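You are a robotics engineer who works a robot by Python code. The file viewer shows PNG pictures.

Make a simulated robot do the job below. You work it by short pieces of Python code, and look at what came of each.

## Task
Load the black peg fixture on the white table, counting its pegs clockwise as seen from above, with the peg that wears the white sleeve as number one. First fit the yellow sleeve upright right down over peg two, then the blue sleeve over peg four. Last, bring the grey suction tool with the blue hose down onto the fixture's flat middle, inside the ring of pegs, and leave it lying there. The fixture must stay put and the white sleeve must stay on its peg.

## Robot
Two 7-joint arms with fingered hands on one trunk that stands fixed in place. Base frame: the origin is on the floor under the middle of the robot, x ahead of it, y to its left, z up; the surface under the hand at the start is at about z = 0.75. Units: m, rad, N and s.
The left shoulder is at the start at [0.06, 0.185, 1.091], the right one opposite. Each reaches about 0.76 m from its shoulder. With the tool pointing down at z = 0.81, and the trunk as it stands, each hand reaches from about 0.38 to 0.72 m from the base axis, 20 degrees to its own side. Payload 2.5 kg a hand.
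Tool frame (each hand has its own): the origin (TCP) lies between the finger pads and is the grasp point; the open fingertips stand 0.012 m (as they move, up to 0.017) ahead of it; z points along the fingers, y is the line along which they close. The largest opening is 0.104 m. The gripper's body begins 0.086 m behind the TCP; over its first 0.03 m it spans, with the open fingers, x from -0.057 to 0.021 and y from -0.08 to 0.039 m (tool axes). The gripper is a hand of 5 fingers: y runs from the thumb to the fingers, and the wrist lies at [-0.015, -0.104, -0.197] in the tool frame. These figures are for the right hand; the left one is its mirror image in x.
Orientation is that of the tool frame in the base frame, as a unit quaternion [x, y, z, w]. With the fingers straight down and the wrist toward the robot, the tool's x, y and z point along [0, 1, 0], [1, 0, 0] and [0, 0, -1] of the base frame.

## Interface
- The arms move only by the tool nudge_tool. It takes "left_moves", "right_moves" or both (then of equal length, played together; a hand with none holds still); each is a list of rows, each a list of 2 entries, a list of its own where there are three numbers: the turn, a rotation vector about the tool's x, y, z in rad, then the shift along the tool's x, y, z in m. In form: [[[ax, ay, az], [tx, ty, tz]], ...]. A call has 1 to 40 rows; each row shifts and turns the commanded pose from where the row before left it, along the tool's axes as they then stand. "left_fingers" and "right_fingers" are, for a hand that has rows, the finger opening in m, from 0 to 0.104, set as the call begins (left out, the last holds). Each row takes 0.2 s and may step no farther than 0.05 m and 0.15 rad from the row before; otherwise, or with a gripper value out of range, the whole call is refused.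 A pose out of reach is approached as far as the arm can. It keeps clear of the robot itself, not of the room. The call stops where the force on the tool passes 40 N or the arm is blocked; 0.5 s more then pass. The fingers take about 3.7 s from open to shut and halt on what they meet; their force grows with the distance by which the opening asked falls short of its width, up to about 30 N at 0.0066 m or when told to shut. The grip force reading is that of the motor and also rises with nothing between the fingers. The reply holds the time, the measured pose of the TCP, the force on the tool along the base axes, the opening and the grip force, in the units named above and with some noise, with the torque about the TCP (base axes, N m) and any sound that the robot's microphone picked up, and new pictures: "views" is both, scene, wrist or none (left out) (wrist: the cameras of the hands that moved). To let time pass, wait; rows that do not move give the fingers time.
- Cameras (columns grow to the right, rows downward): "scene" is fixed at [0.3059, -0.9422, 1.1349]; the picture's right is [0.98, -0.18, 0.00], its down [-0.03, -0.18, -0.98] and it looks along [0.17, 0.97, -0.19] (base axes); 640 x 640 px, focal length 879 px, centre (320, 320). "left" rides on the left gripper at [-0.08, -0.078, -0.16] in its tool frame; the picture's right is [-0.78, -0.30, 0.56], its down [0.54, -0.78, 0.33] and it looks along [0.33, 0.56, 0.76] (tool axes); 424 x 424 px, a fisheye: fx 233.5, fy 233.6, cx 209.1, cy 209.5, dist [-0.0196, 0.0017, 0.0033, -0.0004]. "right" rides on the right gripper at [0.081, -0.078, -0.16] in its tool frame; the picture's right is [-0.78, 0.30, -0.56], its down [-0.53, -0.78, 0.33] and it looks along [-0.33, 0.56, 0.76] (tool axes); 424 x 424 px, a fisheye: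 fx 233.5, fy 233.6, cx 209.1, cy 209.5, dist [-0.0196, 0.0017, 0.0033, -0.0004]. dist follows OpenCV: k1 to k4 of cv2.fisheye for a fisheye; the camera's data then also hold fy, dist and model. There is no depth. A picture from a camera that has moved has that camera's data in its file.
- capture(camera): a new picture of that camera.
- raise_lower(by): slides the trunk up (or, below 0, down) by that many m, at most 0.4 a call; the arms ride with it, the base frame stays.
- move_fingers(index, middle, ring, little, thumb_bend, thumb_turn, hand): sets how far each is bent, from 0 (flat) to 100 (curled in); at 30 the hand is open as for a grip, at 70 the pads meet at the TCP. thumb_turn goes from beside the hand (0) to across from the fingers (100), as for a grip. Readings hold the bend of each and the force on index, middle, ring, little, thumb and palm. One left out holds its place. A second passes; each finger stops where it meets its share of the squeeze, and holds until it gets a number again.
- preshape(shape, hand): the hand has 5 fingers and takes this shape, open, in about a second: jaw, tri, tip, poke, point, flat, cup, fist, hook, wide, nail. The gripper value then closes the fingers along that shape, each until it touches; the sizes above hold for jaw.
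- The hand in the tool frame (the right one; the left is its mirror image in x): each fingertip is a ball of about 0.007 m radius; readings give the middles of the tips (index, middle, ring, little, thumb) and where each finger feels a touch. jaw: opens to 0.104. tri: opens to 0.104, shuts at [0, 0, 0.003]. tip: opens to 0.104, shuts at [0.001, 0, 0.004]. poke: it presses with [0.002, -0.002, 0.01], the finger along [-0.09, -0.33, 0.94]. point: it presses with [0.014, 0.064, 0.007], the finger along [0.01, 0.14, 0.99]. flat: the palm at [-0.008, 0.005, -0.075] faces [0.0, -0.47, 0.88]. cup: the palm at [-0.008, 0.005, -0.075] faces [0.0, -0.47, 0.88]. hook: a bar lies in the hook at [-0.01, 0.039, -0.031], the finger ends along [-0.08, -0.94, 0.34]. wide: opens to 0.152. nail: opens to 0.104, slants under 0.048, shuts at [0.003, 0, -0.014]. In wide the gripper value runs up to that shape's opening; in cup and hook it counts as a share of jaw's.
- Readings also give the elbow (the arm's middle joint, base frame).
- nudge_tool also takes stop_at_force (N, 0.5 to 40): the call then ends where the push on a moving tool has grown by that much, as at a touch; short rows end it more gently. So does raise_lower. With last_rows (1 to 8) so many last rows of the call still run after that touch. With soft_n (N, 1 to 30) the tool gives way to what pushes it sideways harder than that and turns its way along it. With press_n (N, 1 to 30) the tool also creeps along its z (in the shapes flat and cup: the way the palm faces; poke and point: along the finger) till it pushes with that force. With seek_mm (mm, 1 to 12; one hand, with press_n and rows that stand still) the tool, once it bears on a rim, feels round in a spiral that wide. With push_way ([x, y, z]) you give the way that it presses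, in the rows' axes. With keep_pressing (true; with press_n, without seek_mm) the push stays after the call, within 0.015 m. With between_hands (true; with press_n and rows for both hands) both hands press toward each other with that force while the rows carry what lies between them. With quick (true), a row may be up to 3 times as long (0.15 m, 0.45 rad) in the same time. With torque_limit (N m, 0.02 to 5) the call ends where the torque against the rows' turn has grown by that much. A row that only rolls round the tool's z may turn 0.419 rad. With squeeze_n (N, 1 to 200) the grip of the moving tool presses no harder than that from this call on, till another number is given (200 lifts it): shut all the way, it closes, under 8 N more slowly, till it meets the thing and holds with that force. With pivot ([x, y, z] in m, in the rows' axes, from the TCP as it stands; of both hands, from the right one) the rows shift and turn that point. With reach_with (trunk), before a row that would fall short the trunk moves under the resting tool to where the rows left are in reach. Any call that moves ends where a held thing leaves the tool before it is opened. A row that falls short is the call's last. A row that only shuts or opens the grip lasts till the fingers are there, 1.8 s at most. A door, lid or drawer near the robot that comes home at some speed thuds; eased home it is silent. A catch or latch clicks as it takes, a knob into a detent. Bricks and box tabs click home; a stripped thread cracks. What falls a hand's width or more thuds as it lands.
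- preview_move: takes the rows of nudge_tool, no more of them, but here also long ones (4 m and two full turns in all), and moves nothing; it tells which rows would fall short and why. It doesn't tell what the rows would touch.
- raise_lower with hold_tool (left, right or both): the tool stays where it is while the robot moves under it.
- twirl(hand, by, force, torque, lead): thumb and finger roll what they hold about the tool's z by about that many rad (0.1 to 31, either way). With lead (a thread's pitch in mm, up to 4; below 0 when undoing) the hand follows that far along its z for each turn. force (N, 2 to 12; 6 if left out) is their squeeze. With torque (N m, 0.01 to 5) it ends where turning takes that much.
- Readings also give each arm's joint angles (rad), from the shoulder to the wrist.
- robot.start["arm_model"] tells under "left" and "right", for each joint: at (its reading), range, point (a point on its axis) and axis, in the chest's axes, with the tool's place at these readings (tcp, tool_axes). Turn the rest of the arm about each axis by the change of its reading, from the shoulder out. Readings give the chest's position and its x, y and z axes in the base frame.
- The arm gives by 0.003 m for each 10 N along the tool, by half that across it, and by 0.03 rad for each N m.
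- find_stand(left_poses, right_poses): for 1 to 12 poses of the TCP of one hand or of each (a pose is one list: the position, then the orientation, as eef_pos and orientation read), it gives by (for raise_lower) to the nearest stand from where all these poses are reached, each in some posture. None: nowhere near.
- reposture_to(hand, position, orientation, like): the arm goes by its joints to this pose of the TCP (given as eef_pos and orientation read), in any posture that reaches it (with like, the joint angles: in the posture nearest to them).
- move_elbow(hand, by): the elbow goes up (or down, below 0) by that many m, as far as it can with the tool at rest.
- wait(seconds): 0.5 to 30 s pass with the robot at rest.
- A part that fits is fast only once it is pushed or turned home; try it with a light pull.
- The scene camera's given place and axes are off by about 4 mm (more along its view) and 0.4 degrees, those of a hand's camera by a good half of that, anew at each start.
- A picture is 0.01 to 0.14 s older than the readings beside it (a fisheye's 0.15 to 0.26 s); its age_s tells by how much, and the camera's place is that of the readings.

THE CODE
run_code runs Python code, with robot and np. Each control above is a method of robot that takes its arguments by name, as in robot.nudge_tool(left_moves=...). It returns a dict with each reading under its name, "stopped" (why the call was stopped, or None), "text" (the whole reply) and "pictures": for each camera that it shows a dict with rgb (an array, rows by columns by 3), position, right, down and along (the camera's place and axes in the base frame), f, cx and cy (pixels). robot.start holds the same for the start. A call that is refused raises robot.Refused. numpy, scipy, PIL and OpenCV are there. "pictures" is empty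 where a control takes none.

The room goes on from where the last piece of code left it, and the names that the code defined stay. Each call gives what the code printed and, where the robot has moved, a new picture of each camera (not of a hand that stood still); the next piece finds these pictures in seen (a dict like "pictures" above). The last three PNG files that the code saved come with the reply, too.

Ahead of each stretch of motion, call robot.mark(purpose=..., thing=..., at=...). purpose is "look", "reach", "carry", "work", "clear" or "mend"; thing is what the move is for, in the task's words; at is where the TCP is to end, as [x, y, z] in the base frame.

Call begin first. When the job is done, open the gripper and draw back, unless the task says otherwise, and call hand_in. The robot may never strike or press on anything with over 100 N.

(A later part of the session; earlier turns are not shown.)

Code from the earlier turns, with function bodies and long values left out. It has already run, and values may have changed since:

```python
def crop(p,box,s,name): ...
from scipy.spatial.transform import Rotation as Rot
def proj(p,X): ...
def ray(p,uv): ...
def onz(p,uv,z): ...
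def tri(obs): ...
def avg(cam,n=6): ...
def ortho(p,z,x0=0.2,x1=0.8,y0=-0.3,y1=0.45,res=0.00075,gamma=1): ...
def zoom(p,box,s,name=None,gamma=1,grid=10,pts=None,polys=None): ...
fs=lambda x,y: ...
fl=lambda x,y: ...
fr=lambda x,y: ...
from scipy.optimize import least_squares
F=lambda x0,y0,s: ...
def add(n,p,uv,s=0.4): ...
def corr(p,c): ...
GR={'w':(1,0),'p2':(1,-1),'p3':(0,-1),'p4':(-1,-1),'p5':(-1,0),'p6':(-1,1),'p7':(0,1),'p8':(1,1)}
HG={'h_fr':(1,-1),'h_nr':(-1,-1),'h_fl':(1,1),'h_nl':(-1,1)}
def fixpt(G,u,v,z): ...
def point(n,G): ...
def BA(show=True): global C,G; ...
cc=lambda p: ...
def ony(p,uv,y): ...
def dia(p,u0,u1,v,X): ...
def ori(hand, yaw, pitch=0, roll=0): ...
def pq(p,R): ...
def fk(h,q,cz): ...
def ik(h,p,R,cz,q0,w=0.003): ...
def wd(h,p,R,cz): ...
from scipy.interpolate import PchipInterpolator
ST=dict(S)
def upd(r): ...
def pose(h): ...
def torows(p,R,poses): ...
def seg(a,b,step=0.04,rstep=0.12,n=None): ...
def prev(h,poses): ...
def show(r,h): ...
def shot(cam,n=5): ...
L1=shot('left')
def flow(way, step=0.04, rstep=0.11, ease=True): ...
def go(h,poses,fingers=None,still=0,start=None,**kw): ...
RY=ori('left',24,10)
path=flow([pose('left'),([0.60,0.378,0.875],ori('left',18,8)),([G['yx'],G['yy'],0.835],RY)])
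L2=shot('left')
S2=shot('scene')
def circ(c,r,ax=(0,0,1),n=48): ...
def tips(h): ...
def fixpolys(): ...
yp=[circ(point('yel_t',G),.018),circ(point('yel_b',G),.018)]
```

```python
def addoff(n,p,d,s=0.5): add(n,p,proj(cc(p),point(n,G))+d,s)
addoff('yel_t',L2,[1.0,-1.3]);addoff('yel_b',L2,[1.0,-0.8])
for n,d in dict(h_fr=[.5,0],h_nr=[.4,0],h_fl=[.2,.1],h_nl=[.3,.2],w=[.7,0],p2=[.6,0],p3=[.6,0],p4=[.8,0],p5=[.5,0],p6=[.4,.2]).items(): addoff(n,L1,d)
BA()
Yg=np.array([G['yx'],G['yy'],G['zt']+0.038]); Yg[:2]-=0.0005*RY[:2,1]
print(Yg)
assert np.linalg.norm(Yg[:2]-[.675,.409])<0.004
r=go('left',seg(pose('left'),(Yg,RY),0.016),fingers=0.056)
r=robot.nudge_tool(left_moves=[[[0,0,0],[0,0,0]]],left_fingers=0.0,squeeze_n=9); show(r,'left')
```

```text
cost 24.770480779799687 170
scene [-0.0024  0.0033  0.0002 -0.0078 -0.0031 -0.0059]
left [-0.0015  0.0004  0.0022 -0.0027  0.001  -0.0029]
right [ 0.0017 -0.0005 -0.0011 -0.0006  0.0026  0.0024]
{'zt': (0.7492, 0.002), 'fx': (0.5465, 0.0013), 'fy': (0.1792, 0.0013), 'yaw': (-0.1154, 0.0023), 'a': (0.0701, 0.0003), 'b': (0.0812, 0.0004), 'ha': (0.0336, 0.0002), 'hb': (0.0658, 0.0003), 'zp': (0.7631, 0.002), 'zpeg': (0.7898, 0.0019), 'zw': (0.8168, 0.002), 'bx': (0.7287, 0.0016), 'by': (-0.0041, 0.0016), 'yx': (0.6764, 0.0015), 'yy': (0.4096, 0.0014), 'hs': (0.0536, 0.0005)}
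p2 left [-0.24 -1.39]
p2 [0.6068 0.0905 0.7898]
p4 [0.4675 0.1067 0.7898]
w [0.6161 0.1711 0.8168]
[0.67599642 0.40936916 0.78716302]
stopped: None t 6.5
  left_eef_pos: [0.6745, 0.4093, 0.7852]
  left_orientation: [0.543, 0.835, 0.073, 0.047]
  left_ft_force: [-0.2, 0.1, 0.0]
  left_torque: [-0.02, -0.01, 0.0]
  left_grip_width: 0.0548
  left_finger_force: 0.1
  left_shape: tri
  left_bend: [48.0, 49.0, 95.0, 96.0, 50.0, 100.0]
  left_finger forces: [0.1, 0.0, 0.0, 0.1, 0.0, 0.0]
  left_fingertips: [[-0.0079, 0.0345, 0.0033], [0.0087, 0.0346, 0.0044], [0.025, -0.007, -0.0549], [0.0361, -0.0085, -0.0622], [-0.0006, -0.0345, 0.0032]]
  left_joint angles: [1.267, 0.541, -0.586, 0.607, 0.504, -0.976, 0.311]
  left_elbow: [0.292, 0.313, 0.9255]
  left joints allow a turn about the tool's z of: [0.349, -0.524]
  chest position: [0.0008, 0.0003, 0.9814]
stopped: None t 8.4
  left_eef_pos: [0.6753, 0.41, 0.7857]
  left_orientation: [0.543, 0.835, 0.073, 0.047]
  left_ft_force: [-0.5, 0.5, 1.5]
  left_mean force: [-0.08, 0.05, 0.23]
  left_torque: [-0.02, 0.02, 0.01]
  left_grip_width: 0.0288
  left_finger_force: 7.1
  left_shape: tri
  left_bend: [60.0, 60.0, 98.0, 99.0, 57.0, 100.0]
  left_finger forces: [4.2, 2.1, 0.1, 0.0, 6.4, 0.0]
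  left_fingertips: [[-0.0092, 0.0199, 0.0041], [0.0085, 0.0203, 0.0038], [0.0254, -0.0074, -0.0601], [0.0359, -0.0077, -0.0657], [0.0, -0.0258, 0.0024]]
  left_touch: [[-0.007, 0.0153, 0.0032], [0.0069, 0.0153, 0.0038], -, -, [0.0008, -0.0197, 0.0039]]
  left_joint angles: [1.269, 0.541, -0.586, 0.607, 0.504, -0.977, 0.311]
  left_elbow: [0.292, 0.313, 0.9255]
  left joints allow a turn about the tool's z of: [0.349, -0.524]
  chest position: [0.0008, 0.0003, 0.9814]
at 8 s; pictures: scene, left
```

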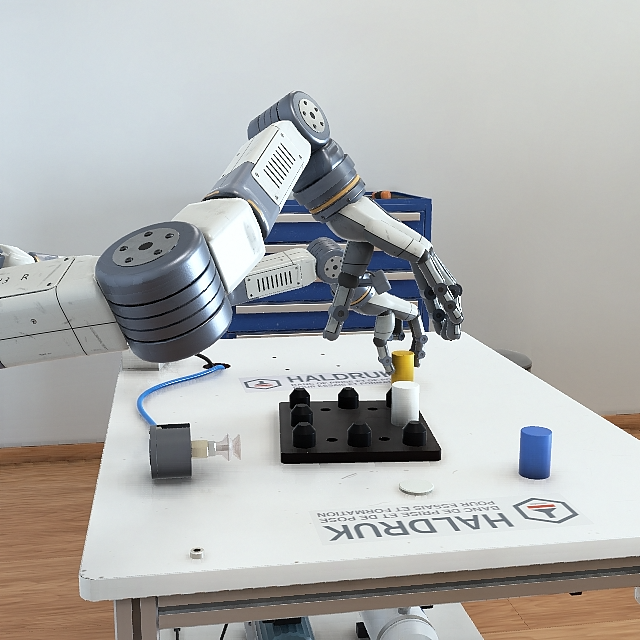

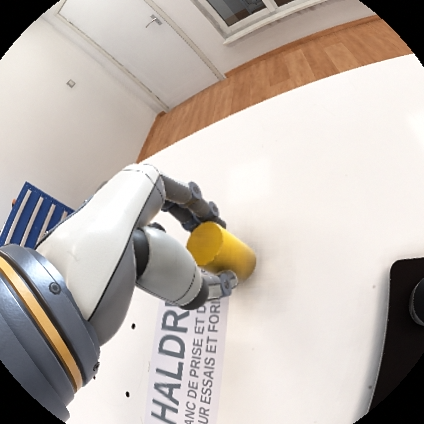

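```python
L3=shot('left'); S3=shot('scene')
yp=[circ(point('yel_t',G),.018),circ(point('yel_b',G),.018)]
zoom(cc(L3),(170,190,280,310),8,'a.png',1,polys=yp,pts=tips('left'))
zoom(cc(S3),(360,310,450,400),10,'b.png',1,polys=yp,pts=tips('left'))
print(robot.capture(camera='left').keys())
```

```text
dict_keys(['stopped', 'text', 'taken', 'pictures'])
at 8 s; pictures: a.png, b.png
```

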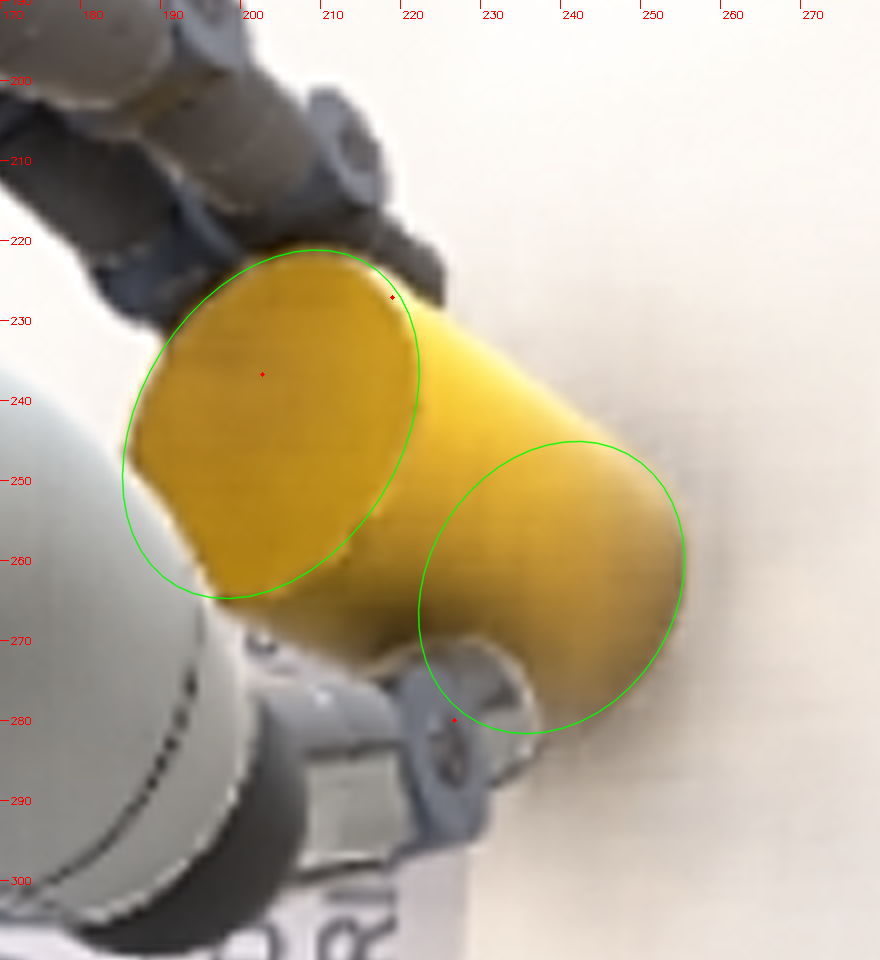

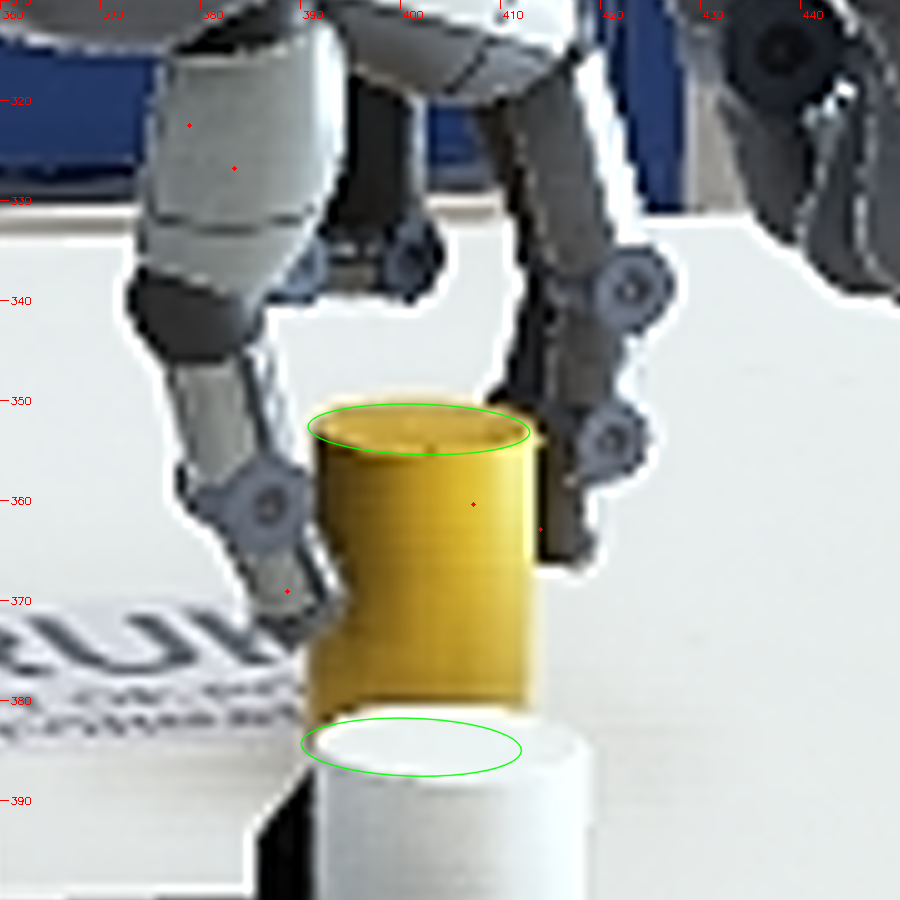

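```python
p,R=pose('left')
yb_tool=R.T@(point('yel_b',G)-p); yax_tool=R.T@np.array([0,0,1.]); print(yb_tool,yax_tool)
R2=ori('left',0,10); P2=point('p2',G)
hov=P2+[0,0,0.010]-R2@yb_tool
seat=np.array([P2[0],P2[1],G['zp']])-R2@yb_tool
robot.mark(purpose='carry',thing='yellow sleeve onto peg two',at=seat.round(4).tolist())
path=flow([pose('left'),(p+[-0.002,-0.003,0.03],RY),([0.655,0.33,0.868],ori('left',18,10)),([0.625,0.18,0.878],ori('left',7,10)),([hov[0]+0.003,hov[1]+0.018,0.868],ori('left',1,10)),(hov,R2)],step=0.03)
t=prev('left',path); print(len(path),t,hov)
assert 'every' in t
r=go('left',path,still=1)
```

```text
[-0.00088733 -0.0054616   0.03613633] [ 7.88305863e-04  1.73019131e-01 -9.84918148e-01]
15 every row is in reach [0.60591139 0.09141073 0.8363382 ]
stopped: stopped in row 8 (left hand): the held thing left the tool; the commanded pose is now the measured one t 10.2
  left_eef_pos: [0.641, 0.2701, 0.8735]
  left_orientation: [0.614, 0.785, 0.068, 0.053]
  left_ft_force: [-0.2, 0.3, 0.3]
  left_torque: [0.02, 0.02, 0.0]
  left_grip_width: 0.0108
  left_finger_force: 0.2
  left_shape: tri
  left_bend: [66.0, 65.0, 96.0, 97.0, 65.0, 100.0]
  left_finger forces: [0.0, 0.0, 0.0, 0.0, 0.0, 0.0]
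  left_fingertips: [[-0.009, 0.0116, 0.0035], [0.0093, 0.0128, 0.0041], [0.0252, -0.0069, -0.0575], [0.0357, -0.0083, -0.0626], [0.0001, -0.0146, 0.0031]]
  left_joint angles: [1.222, 0.534, -0.585, 1.241, 0.503, -1.445, 0.487]
  left_elbow: [0.2898, 0.3141, 0.9118]
  left joints allow a turn about the tool's z of: [1.047, -1.222]
  chest position: [0.0009, 0.0003, 0.9814]
  stopped in row 8 (left hand): the held thing left the tool; the commanded pose is now the measured one
at 10 s; pictures: scene, left
```

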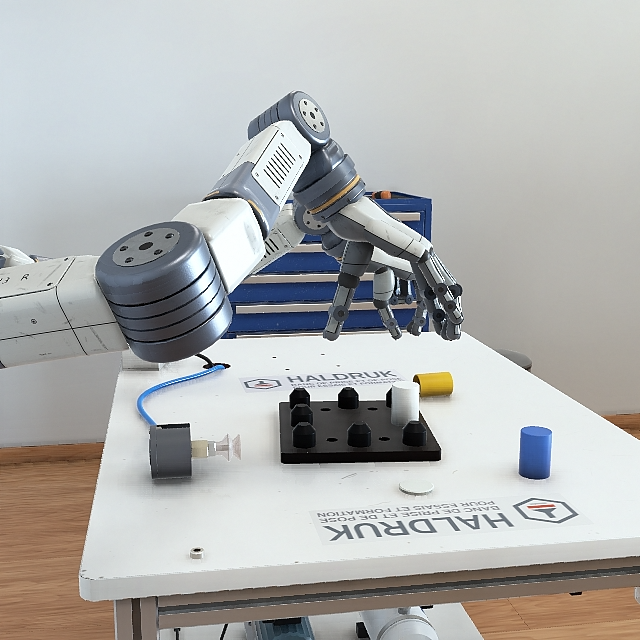

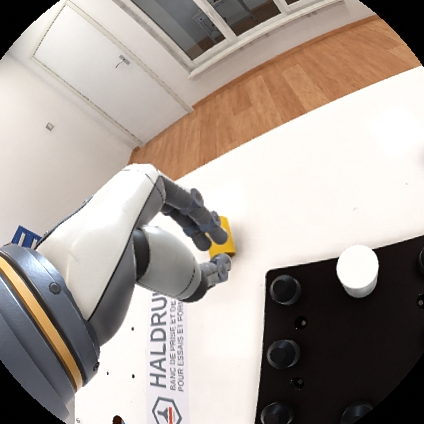

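```python
print(r['text'])
L4=shot('left'); S4=shot('scene',10); R4=shot('right')
zoom(cc(L4),(170,190,270,300),9,'a.png',1)
zoom(cc(S4),(395,355,470,410),14,'b.png',1)
zoom(cc(S4),(350,240,470,360),8,'c.png',1,pts=tips('left'))
```

```text
t: 10.2
left_eef_pos: [0.641, 0.2701, 0.8735]
left_orientation: [0.614, 0.785, 0.068, 0.053]
left_ft_force: [-0.2, 0.3, 0.3]
left_torque: [0.02, 0.02, 0.0]
left_grip_width: 0.0108
left_finger_force: 0.2
left_shape: tri
left_bend: [66.0, 65.0, 96.0, 97.0, 65.0, 100.0]
left_finger forces: [0.0, 0.0, 0.0, 0.0, 0.0, 0.0]
left_fingertips: [[-0.009, 0.0116, 0.0035], [0.0093, 0.0128, 0.0041], [0.0252, -0.0069, -0.0575], [0.0357, -0.0083, -0.0626], [0.0001, -0.0146, 0.0031]]
left_joint angles: [1.222, 0.534, -0.585, 1.241, 0.503, -1.445, 0.487]
left_elbow: [0.2898, 0.3141, 0.9118]
right_eef_pos: [0.5253, -0.0806, 0.948]
right_orientation: [0.707, 0.708, 0.0, 0.0]
right_ft_force: [-0.2, -0.3, 0.8]
right_torque: [0.04, 0.02, -0.02]
right_grip_width: 0.1038
right_finger_force: 0.2
right_shape: jaw
right_bend: [30.0, 30.0, 30.0, 30.0, 30.0, 97.0]
right_finger forces: [0.0, 0.0, 0.0, 0.0, 0.1, 0.1]
right_fingertips: [[0.0063, 0.0588, 0.0027], [-0.0111, 0.059, 0.0046], [-0.0279, 0.0593, -0.0002], [-0.0431, 0.0572, -0.0194], [-0.0004, -0.0586, 0.0031]]
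right_joint angles: [1.737, 0.492, -1.194, 1.552, -1.995, 1.686, -2.19]
right_elbow: [0.298, -0.2935, 1.028]
left joints allow a turn about the tool's z of: [1.047, -1.222]
trunk travel left (down, up): [-0.376, 0.564]
chest position: [0.0009, 0.0003, 0.9814]
chest axes: [[1.0, 0.0, 0.0], [0.0, 1.0, 0.0001], [0.0, -0.0001, 1.0]]
stopped in row 8 (left hand): the held thing left the tool; the commanded pose is now the measured one
at 10 s; pictures: a.png, b.png, c.png
```

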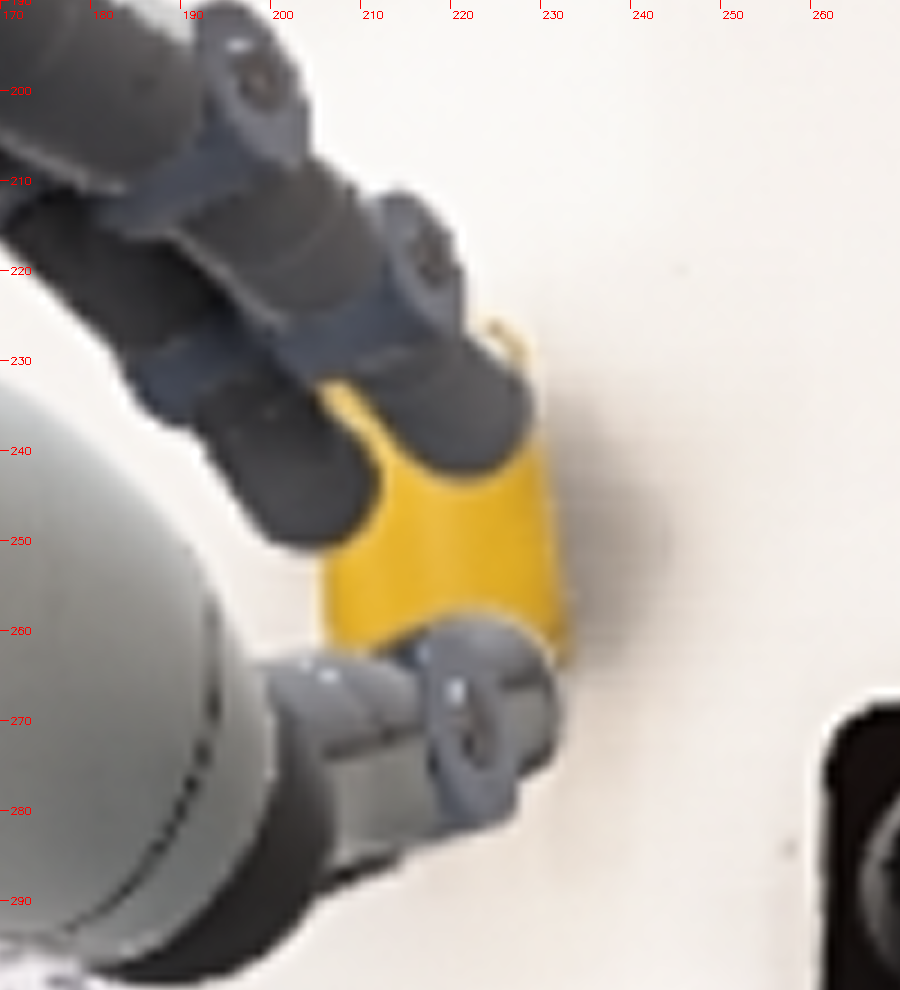

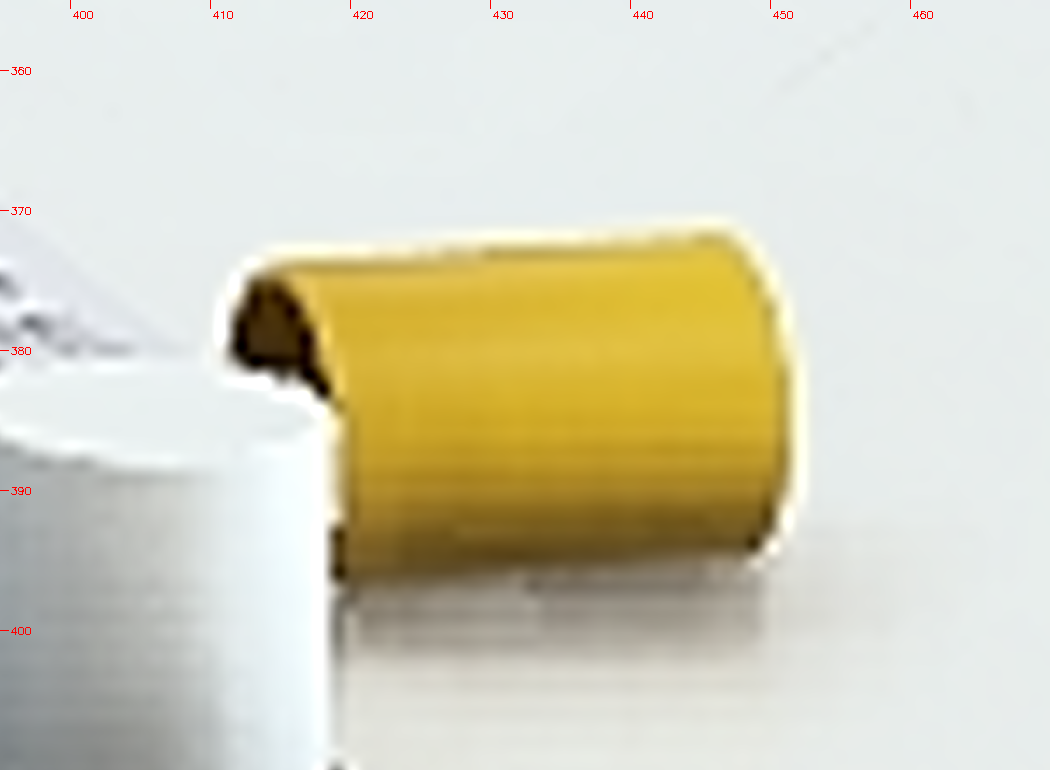

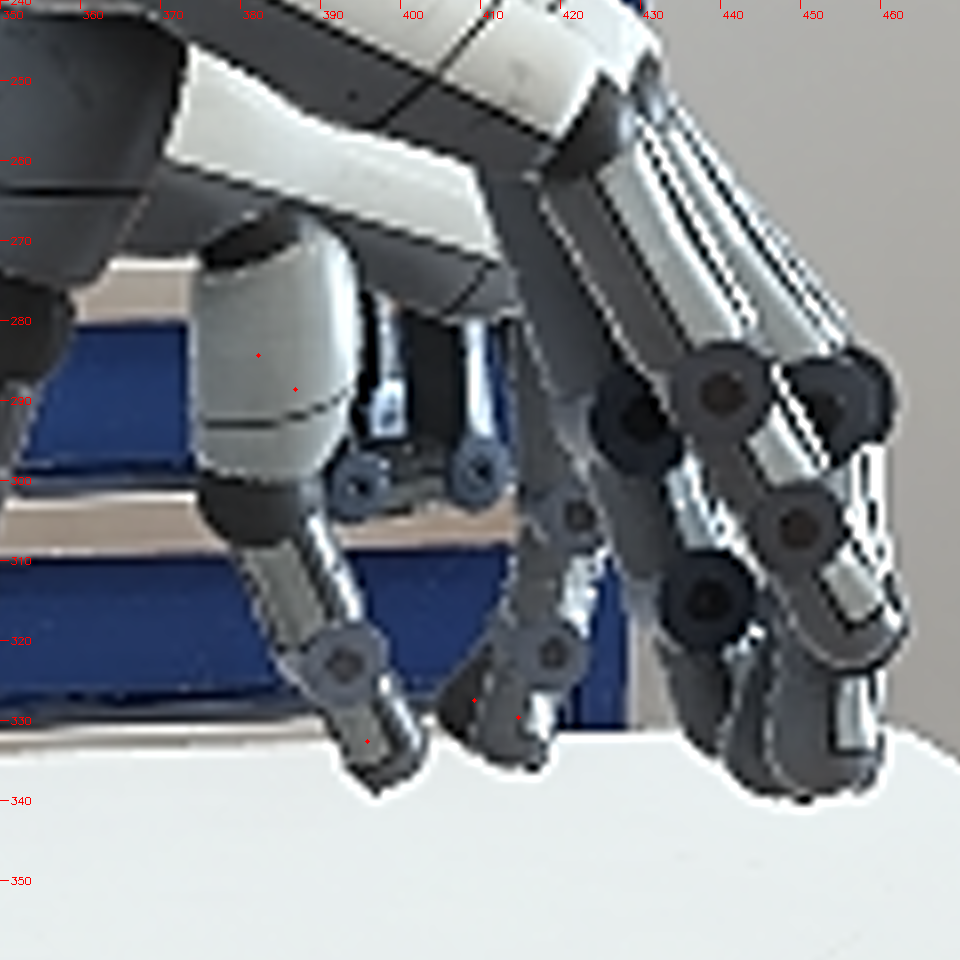

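```python
RS=0.018
def cyl_res(b,u,E,H=None):
    H=H or G['hs']; out=[]
    for p,kind,uvs,s in E:
        if kind=='side':
            for uv in uvs:
                d=ray(p,uv); n=np.cross(d,u); n/=np.linalg.norm(n); m=b+u*H/2-p['position']
                out.append((abs(m@n)-RS)/np.linalg.norm(m)*p['f']/s)
        else:
            q=proj(p,circ(b+u*(H if kind=='top' else 0),RS,u,120))
            for uv in uvs:
                a=q[:-1];d=q[1:]-a; t=np.clip(((uv-a)*d).sum(1)/(d*d).sum(1),0,1); e=uv-a-t[:,None]*d; i=np.argmin((e*e).sum(1))
                out.append((d[i,0]*e[i,1]-d[i,1]*e[i,0])/np.linalg.norm(d[i])/s)
    return np.array(out)
f=F(395,355,14); g=F(170,190,9); s_,l_=cc(S4),cc(L4)
E=[(s_,'side',[f(300,258),f(500,243),f(690,229),f(380,587),f(550,573),f(730,558)],.4),
   (s_,'top',[f(795,400),f(770,290),f(785,510)],.4),(s_,'bot',[f(222,335),f(238,280),f(345,400),f(357,500)],.6),
   (l_,'side',[g(322,570),g(323,620),g(548,460),g(562,560),g(571,630)],.5),(l_,'top',[g(497,318)],.7),(l_,'bot',[g(568,665)],1.5)]
def rs(x): return cyl_res(np.array([x[0],x[1],G['zt']+RS]),np.array([np.cos(x[2]),np.sin(x[2]),0]),E)
o=least_squares(rs,[.69,.365,0],x_scale=[.01,.01,.1]); print(o.x,np.degrees(o.x[2]),o.fun.round(1))
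yb=np.array([o.x[0],o.x[1],G['zt']+RS]); yu=np.array([np.cos(o.x[2]),np.sin(o.x[2]),0])
def cylp(b,u): return [circ(b,RS,u),circ(b+u*G['hs'],RS,u)]
zoom(l_,(170,190,270,300),9,'a.png',1,polys=cylp(yb,yu))
zoom(s_,(395,355,470,410),14,'b.png',1,polys=cylp(yb,yu))
zoom(l_,(250,230,424,424),6,'c.png',0.5,polys=fixpolys())
```

```text
[0.67899353 0.33472142 0.11337697] 6.496021695877317 [ 2.2  2.3  2.4 -0.5 -0.6 -0.7  0.3  0.   0.3 -1.1 -1.7 -0.  -1.   0.5
  1.4  2.   1.4  0.9 -3.2  0.3]
at 10 s; pictures: a.png, b.png, c.png
```

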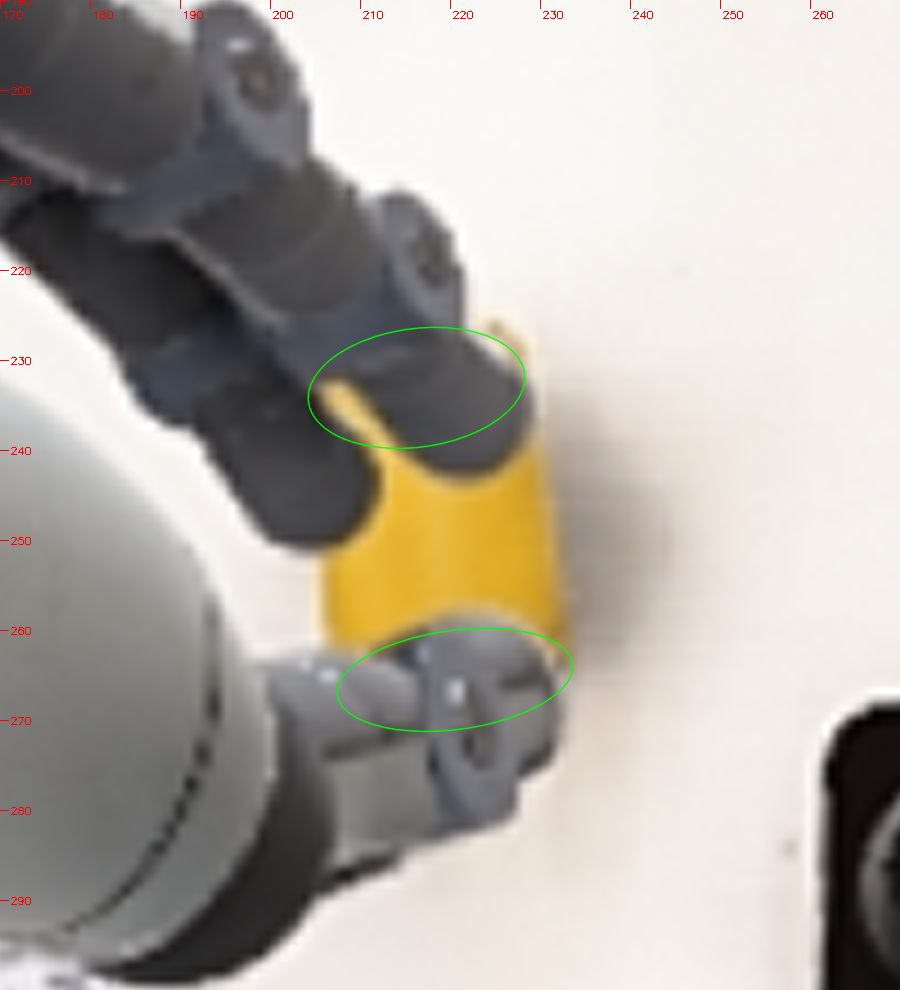

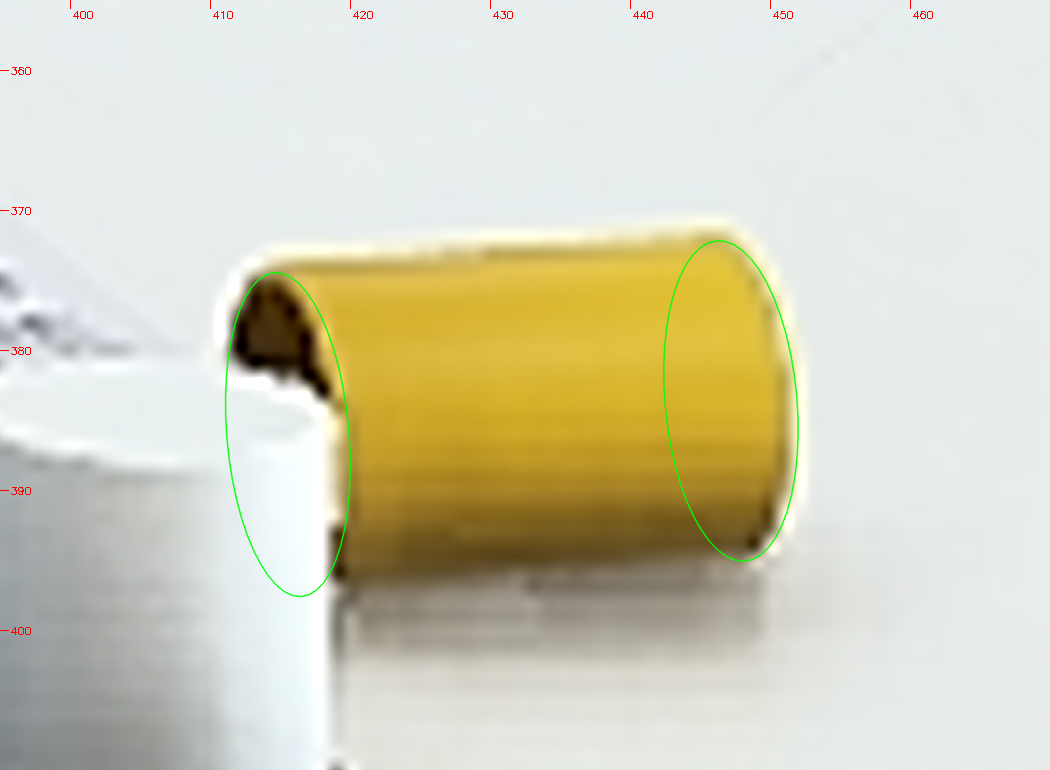

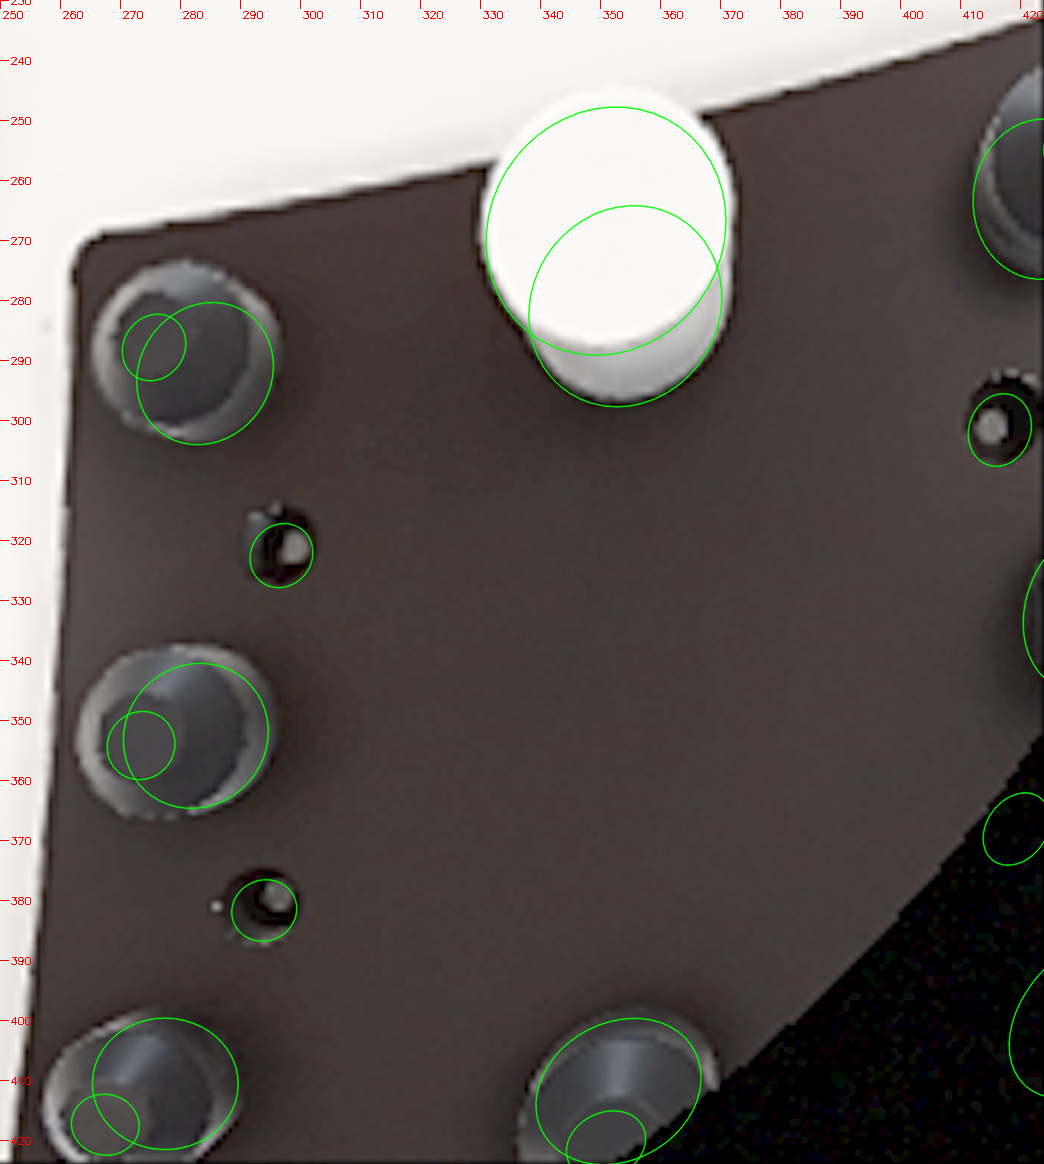

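```python
for n,d in dict(h_fl=[.3,-1.5],h_nl=[0,-.8],h_fr=[.5,-1.7],w=[.3,-2.5],p7=[0,-1.3]).items(): addoff(n,L4,d,0.7)
BA(); RS=0.0185
E=[(cc(S4) if p is s_ else cc(L4),k,u,s) for p,k,u,s in E]
o=least_squares(rs,o.x,x_scale=[.01,.01,.1]); print(o.x,np.degrees(o.x[2]),o.fun.round(1))
yb=np.array([o.x[0],o.x[1],G['zt']+RS]); yu=np.array([np.cos(o.x[2]),np.sin(o.x[2]),0]); ya=np.degrees(o.x[2])
RA=ori('left',90+ya,0,42); PA=yb+0.025*yu-RA@[0,0,0.0035]
print(PA,wd('left',PA,RA,.9814))
robot.mark(purpose='mend',thing='yellow sleeve that fell on its side',at=PA.round(4).tolist())
path=flow([pose('left'),(PA+[-0.006,0,0.04],RA)],step=0.03,rstep=0.13)
t=prev('left',path+[(PA,RA)]); print(len(path),t)
assert 'every' in t
r=go('left',path,fingers=0.056)
```

```text
cost 28.736435802867327 180
scene [-0.0014  0.0039 -0.0032 -0.0075 -0.0037 -0.0062]
left [-0.0019  0.0011  0.0017 -0.0013  0.001  -0.0033]
right [ 0.0024 -0.0005 -0.0016 -0.0006  0.0033  0.0026]
{'zt': (0.7486, 0.002), 'fx': (0.5471, 0.0012), 'fy': (0.1792, 0.0013), 'yaw': (-0.1158, 0.002), 'a': (0.0705, 0.0002), 'b': (0.0815, 0.0003), 'ha': (0.0338, 0.0002), 'hb': (0.0661, 0.0003), 'zp': (0.7624, 0.0019), 'zpeg': (0.7892, 0.0018), 'zw': (0.8164, 0.0019), 'bx': (0.7297, 0.0015), 'by': (-0.0049, 0.0015), 'yx': (0.6764, 0.0013), 'yy': (0.4102, 0.0013), 'hs': (0.0537, 0.0005)}
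p2 left [-0.25 -1.47]
p2 [0.6076 0.0901 0.7892]
p4 [0.4676 0.1064 0.7892]
w [0.6171 0.171  0.8164]
[0.67959267 0.33524092 0.11372852] 6.516164141491471 [ 0.7  0.8  0.9 -0.5 -0.5 -0.7  0.3  0.4  0.2 -0.6 -1.   0.  -1.1  0.
  0.9  1.2  0.6  0.1 -2.2  0.5]
[0.70210434 0.33781223 0.76970303] (array([0.572, 0.218, 0.906]), np.float64(0.5184))
14 every row is in reach
stopped: None t 13.7
  left_eef_pos: [0.6956, 0.3384, 0.8102]
  left_orientation: [-0.052, 0.932, 0.017, 0.359]
  left_ft_force: [-0.1, 0.1, 0.4]
  left_torque: [0.02, 0.03, 0.02]
  left_grip_width: 0.0557
  left_finger_force: 0.0
  left_shape: tri
  left_bend: [48.0, 48.0, 95.0, 96.0, 49.0, 100.0]
  left_finger forces: [0.0, 0.0, 0.1, 0.0, 0.0, 0.1]
  left_fingertips: [[-0.0092, 0.0347, 0.0041], [0.0087, 0.0345, 0.0042], [0.0252, -0.0061, -0.0557], [0.0364, -0.0082, -0.0618], [0.0003, -0.0362, 0.0029]]
  left_joint angles: [1.162, 0.232, -0.426, 0.761, -0.304, -1.356, 2.028]
  left_elbow: [0.3123, 0.2415, 0.8932]
  left joints allow a turn about the tool's z of: [1.92, -0.175]
  chest position: [0.0009, 0.0003, 0.9814]
at 14 s; pictures: scene, left
```

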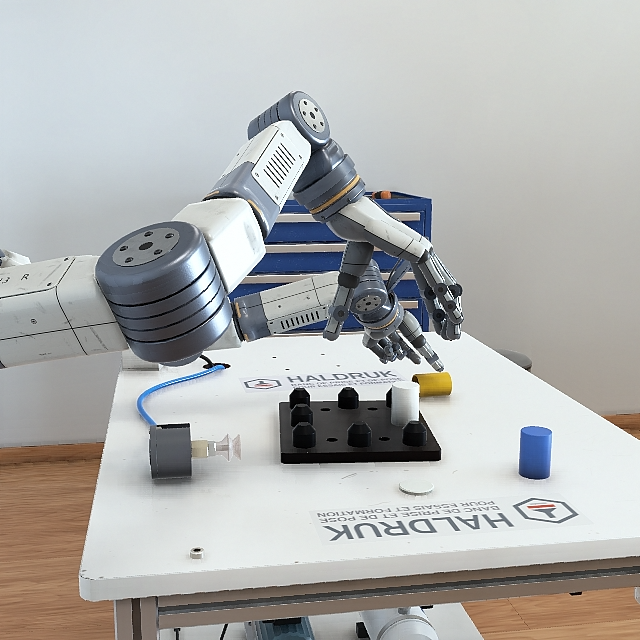

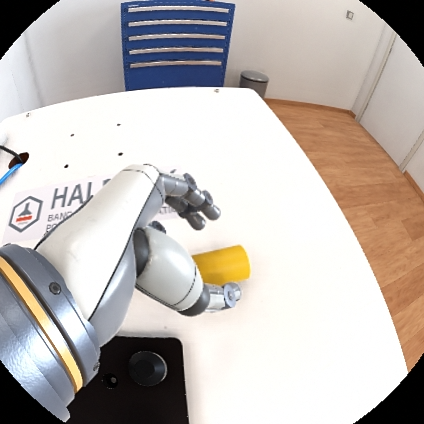

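```python
L5=shot('left'); S5=shot('scene',8)
zoom(cc(L5),(170,190,280,320),8,'a.png',1,polys=cylp(yb,yu),pts=tips('left'))
zoom(cc(S5),(345,290,470,410),8,'b.png',1,polys=cylp(yb,yu),pts=tips('left'))
zoom(cc(L5),(0,110,200,424),3,'c.png',0.6,polys=fixpolys(),pts=np.array([point(n,G) for n in ['t_b0','t_b1','t_b2','t_hole']]))
```

```text
at 14 s; pictures: a.png, b.png, c.png
```

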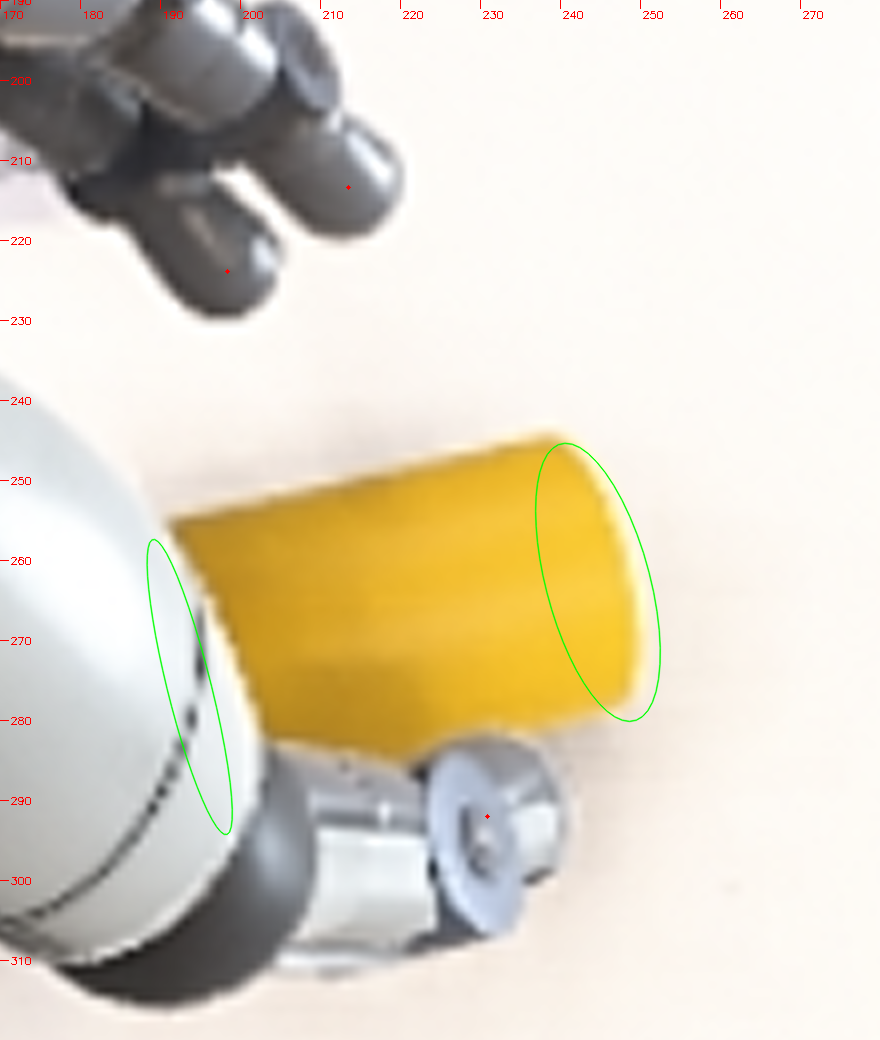

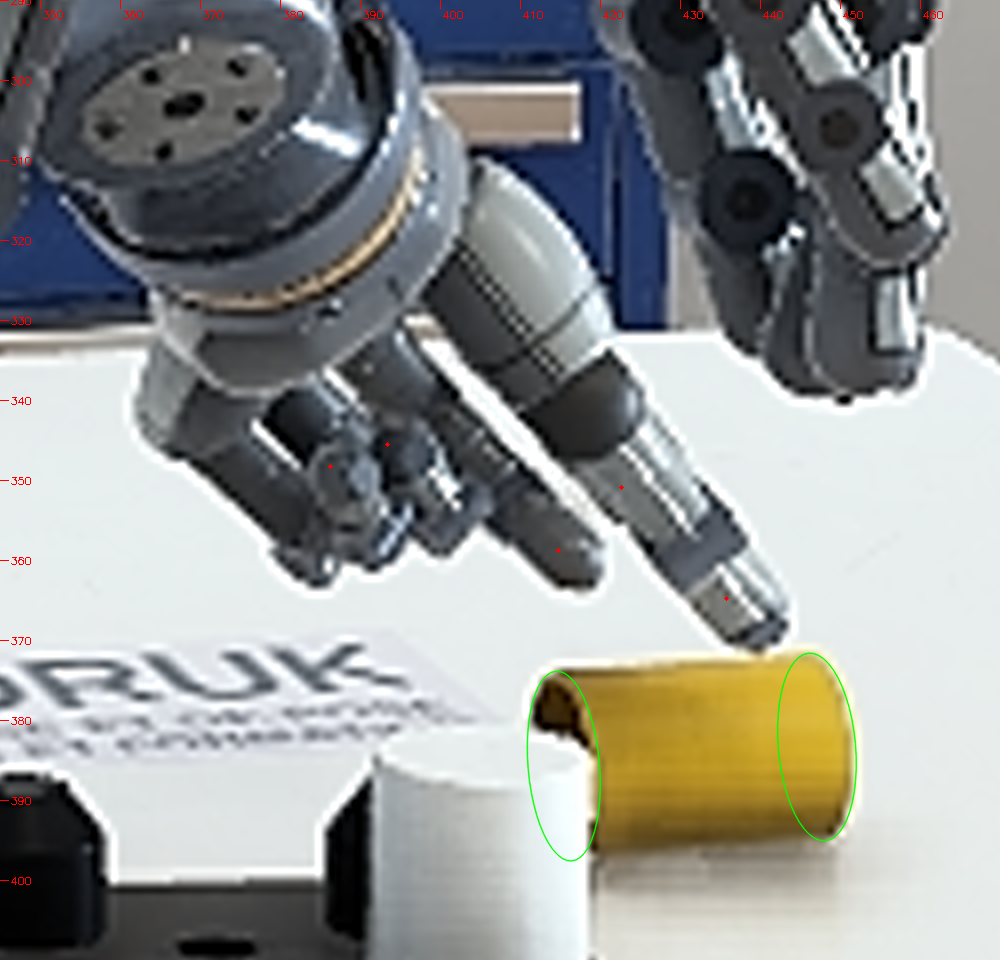

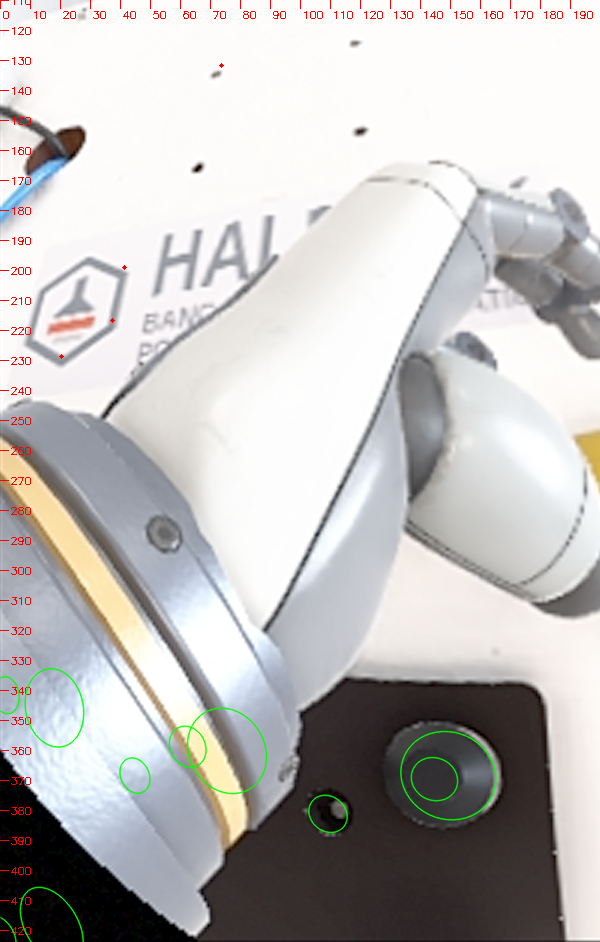

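```python
h=F(0,110,3)
for n,uv in dict(t_hole=(216,74),t_b2=(122,275),t_b0=(110,327),t_b1=(60,361),h_fl=(329,812),p8=(436,779)).items(): add(n,L5,h(*uv),0.8)
BA()
h=F(170,190,8); RS=0.018
E=[(cc(S4),k,u,s) for p,k,u,s in E[:3]]+[(cc(L4),k,u,s*2) for p,k,u,s in E[3:]]+[(cc(L5),'side',[h(200,514),h(350,477),h(530,436),h(570,728),h(420,762)],.5),(cc(L5),'top',[h(638,600),h(610,510),h(640,670)],.5)]
o=least_squares(rs,o.x,x_scale=[.01,.01,.1]); print(o.x,np.degrees(o.x[2]),o.fun.round(1))
yb=np.array([o.x[0],o.x[1],G['zt']+RS]); yu=np.array([np.cos(o.x[2]),np.sin(o.x[2]),0]); ya=np.degrees(o.x[2])
PA0=PA; RA=ori('left',90+ya,0,42); PA=yb+0.025*yu-RA@[0,0,0.0035]; PA[2]=0.7705
print(PA); assert np.linalg.norm(PA-PA0)<0.005
r=go('left',seg(pose('left'),(PA,RA),0.012),stop_at_force=4,still=1)
```

```text
cost 37.68183077081629 192
scene [-0.0002  0.0051 -0.0071 -0.0079 -0.0042 -0.0061]
left [-0.0009  0.0007  0.0017 -0.0017  0.0016 -0.0034]
right [ 0.0032  0.0001 -0.0008 -0.0011  0.0041  0.0022]
{'zt': (0.7469, 0.0017), 'fx': (0.5475, 0.0007), 'fy': (0.1781, 0.0007), 'yaw': (-0.1152, 0.002), 'a': (0.0707, 0.0002), 'b': (0.0819, 0.0003), 'ha': (0.0339, 0.0002), 'hb': (0.0664, 0.0002), 'zp': (0.7606, 0.0017), 'zpeg': (0.7875, 0.0016), 'zw': (0.8147, 0.0017), 'bx': (0.7307, 0.0012), 'by': (-0.0066, 0.001), 'yx': (0.6772, 0.0008), 'yy': (0.4098, 0.001), 'hs': (0.0538, 0.0005)}
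p2 left [-0.3  -1.52]
t_hole left [ 0.74 -1.51]
p2 [0.6083 0.0885 0.7875]
p4 [0.4679 0.1048 0.7875]
w [0.6178 0.1699 0.8147]
[0.68069413 0.33762692 0.1227124 ] 7.0309026435853905 [ 0.8  0.8  0.8  1.3  1.4  1.3 -1.1 -0.8 -1.8 -0.2 -0.6 -0.5 -1.8 -1.
 -0.5  2.7  2.3  1.9 -2.3 -0.4  2.2  2.6  1.7  2.1 -0.4  1.3  1.8  1. ]
[0.7031818  0.34040037 0.7705    ]
stopped: None t 15.8
  left_eef_pos: [0.7035, 0.3404, 0.769]
  left_orientation: [-0.057, 0.932, 0.023, 0.357]
  left_ft_force: [-0.2, 0.7, -0.4]
  left_torque: [-0.02, 0.02, 0.0]
  left_grip_width: 0.0557
  left_finger_force: 0.0
  left_shape: tri
  left_bend: [48.0, 48.0, 95.0, 96.0, 49.0, 100.0]
  left_finger forces: [0.0, 0.0, 0.0, 0.0, 0.0, 0.0]
  left_fingertips: [[-0.0092, 0.0347, 0.0041], [0.0087, 0.0345, 0.0042], [0.0252, -0.0061, -0.0557], [0.0364, -0.0082, -0.0618], [0.0003, -0.0362, 0.0029]]
  left_joint angles: [1.182, 0.185, -0.445, 0.552, -0.347, -1.216, 2.126]
  left_elbow: [0.3136, 0.224, 0.8962]
  left joints allow a turn about the tool's z of: [2.443, 0.0]
  chest position: [0.0009, 0.0003, 0.9814]
at 16 s; pictures: scene, left
```

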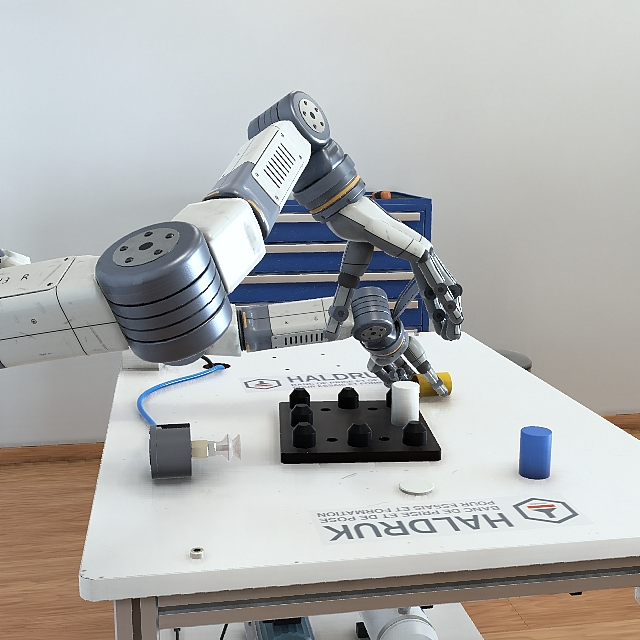

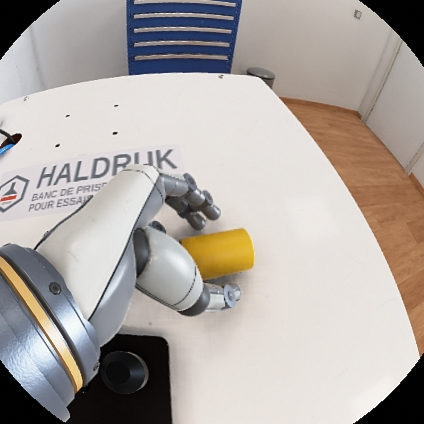

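```python
L6=shot('left'); S6=shot('scene',8)
zoom(cc(L6),(170,190,280,320),8,'a.png',1,polys=cylp(yb,yu),pts=tips('left'))
zoom(cc(S6),(380,330,470,410),11,'b.png',1,polys=cylp(yb,yu),pts=tips('left'))
zoom(cc(S6),(310,270,475,350),6,'c.png',1,pts=tips('right'))
print(tips('left').round(4),yb)
```

```text
[[0.7088 0.376  0.7722]
 [0.6956 0.3742 0.7601]
 [0.6487 0.3274 0.7936]
 [0.6367 0.3238 0.7906]
 [0.7096 0.3047 0.7666]] [0.68069413 0.33762692 0.76485143]
at 16 s; pictures: a.png, b.png, c.png
```

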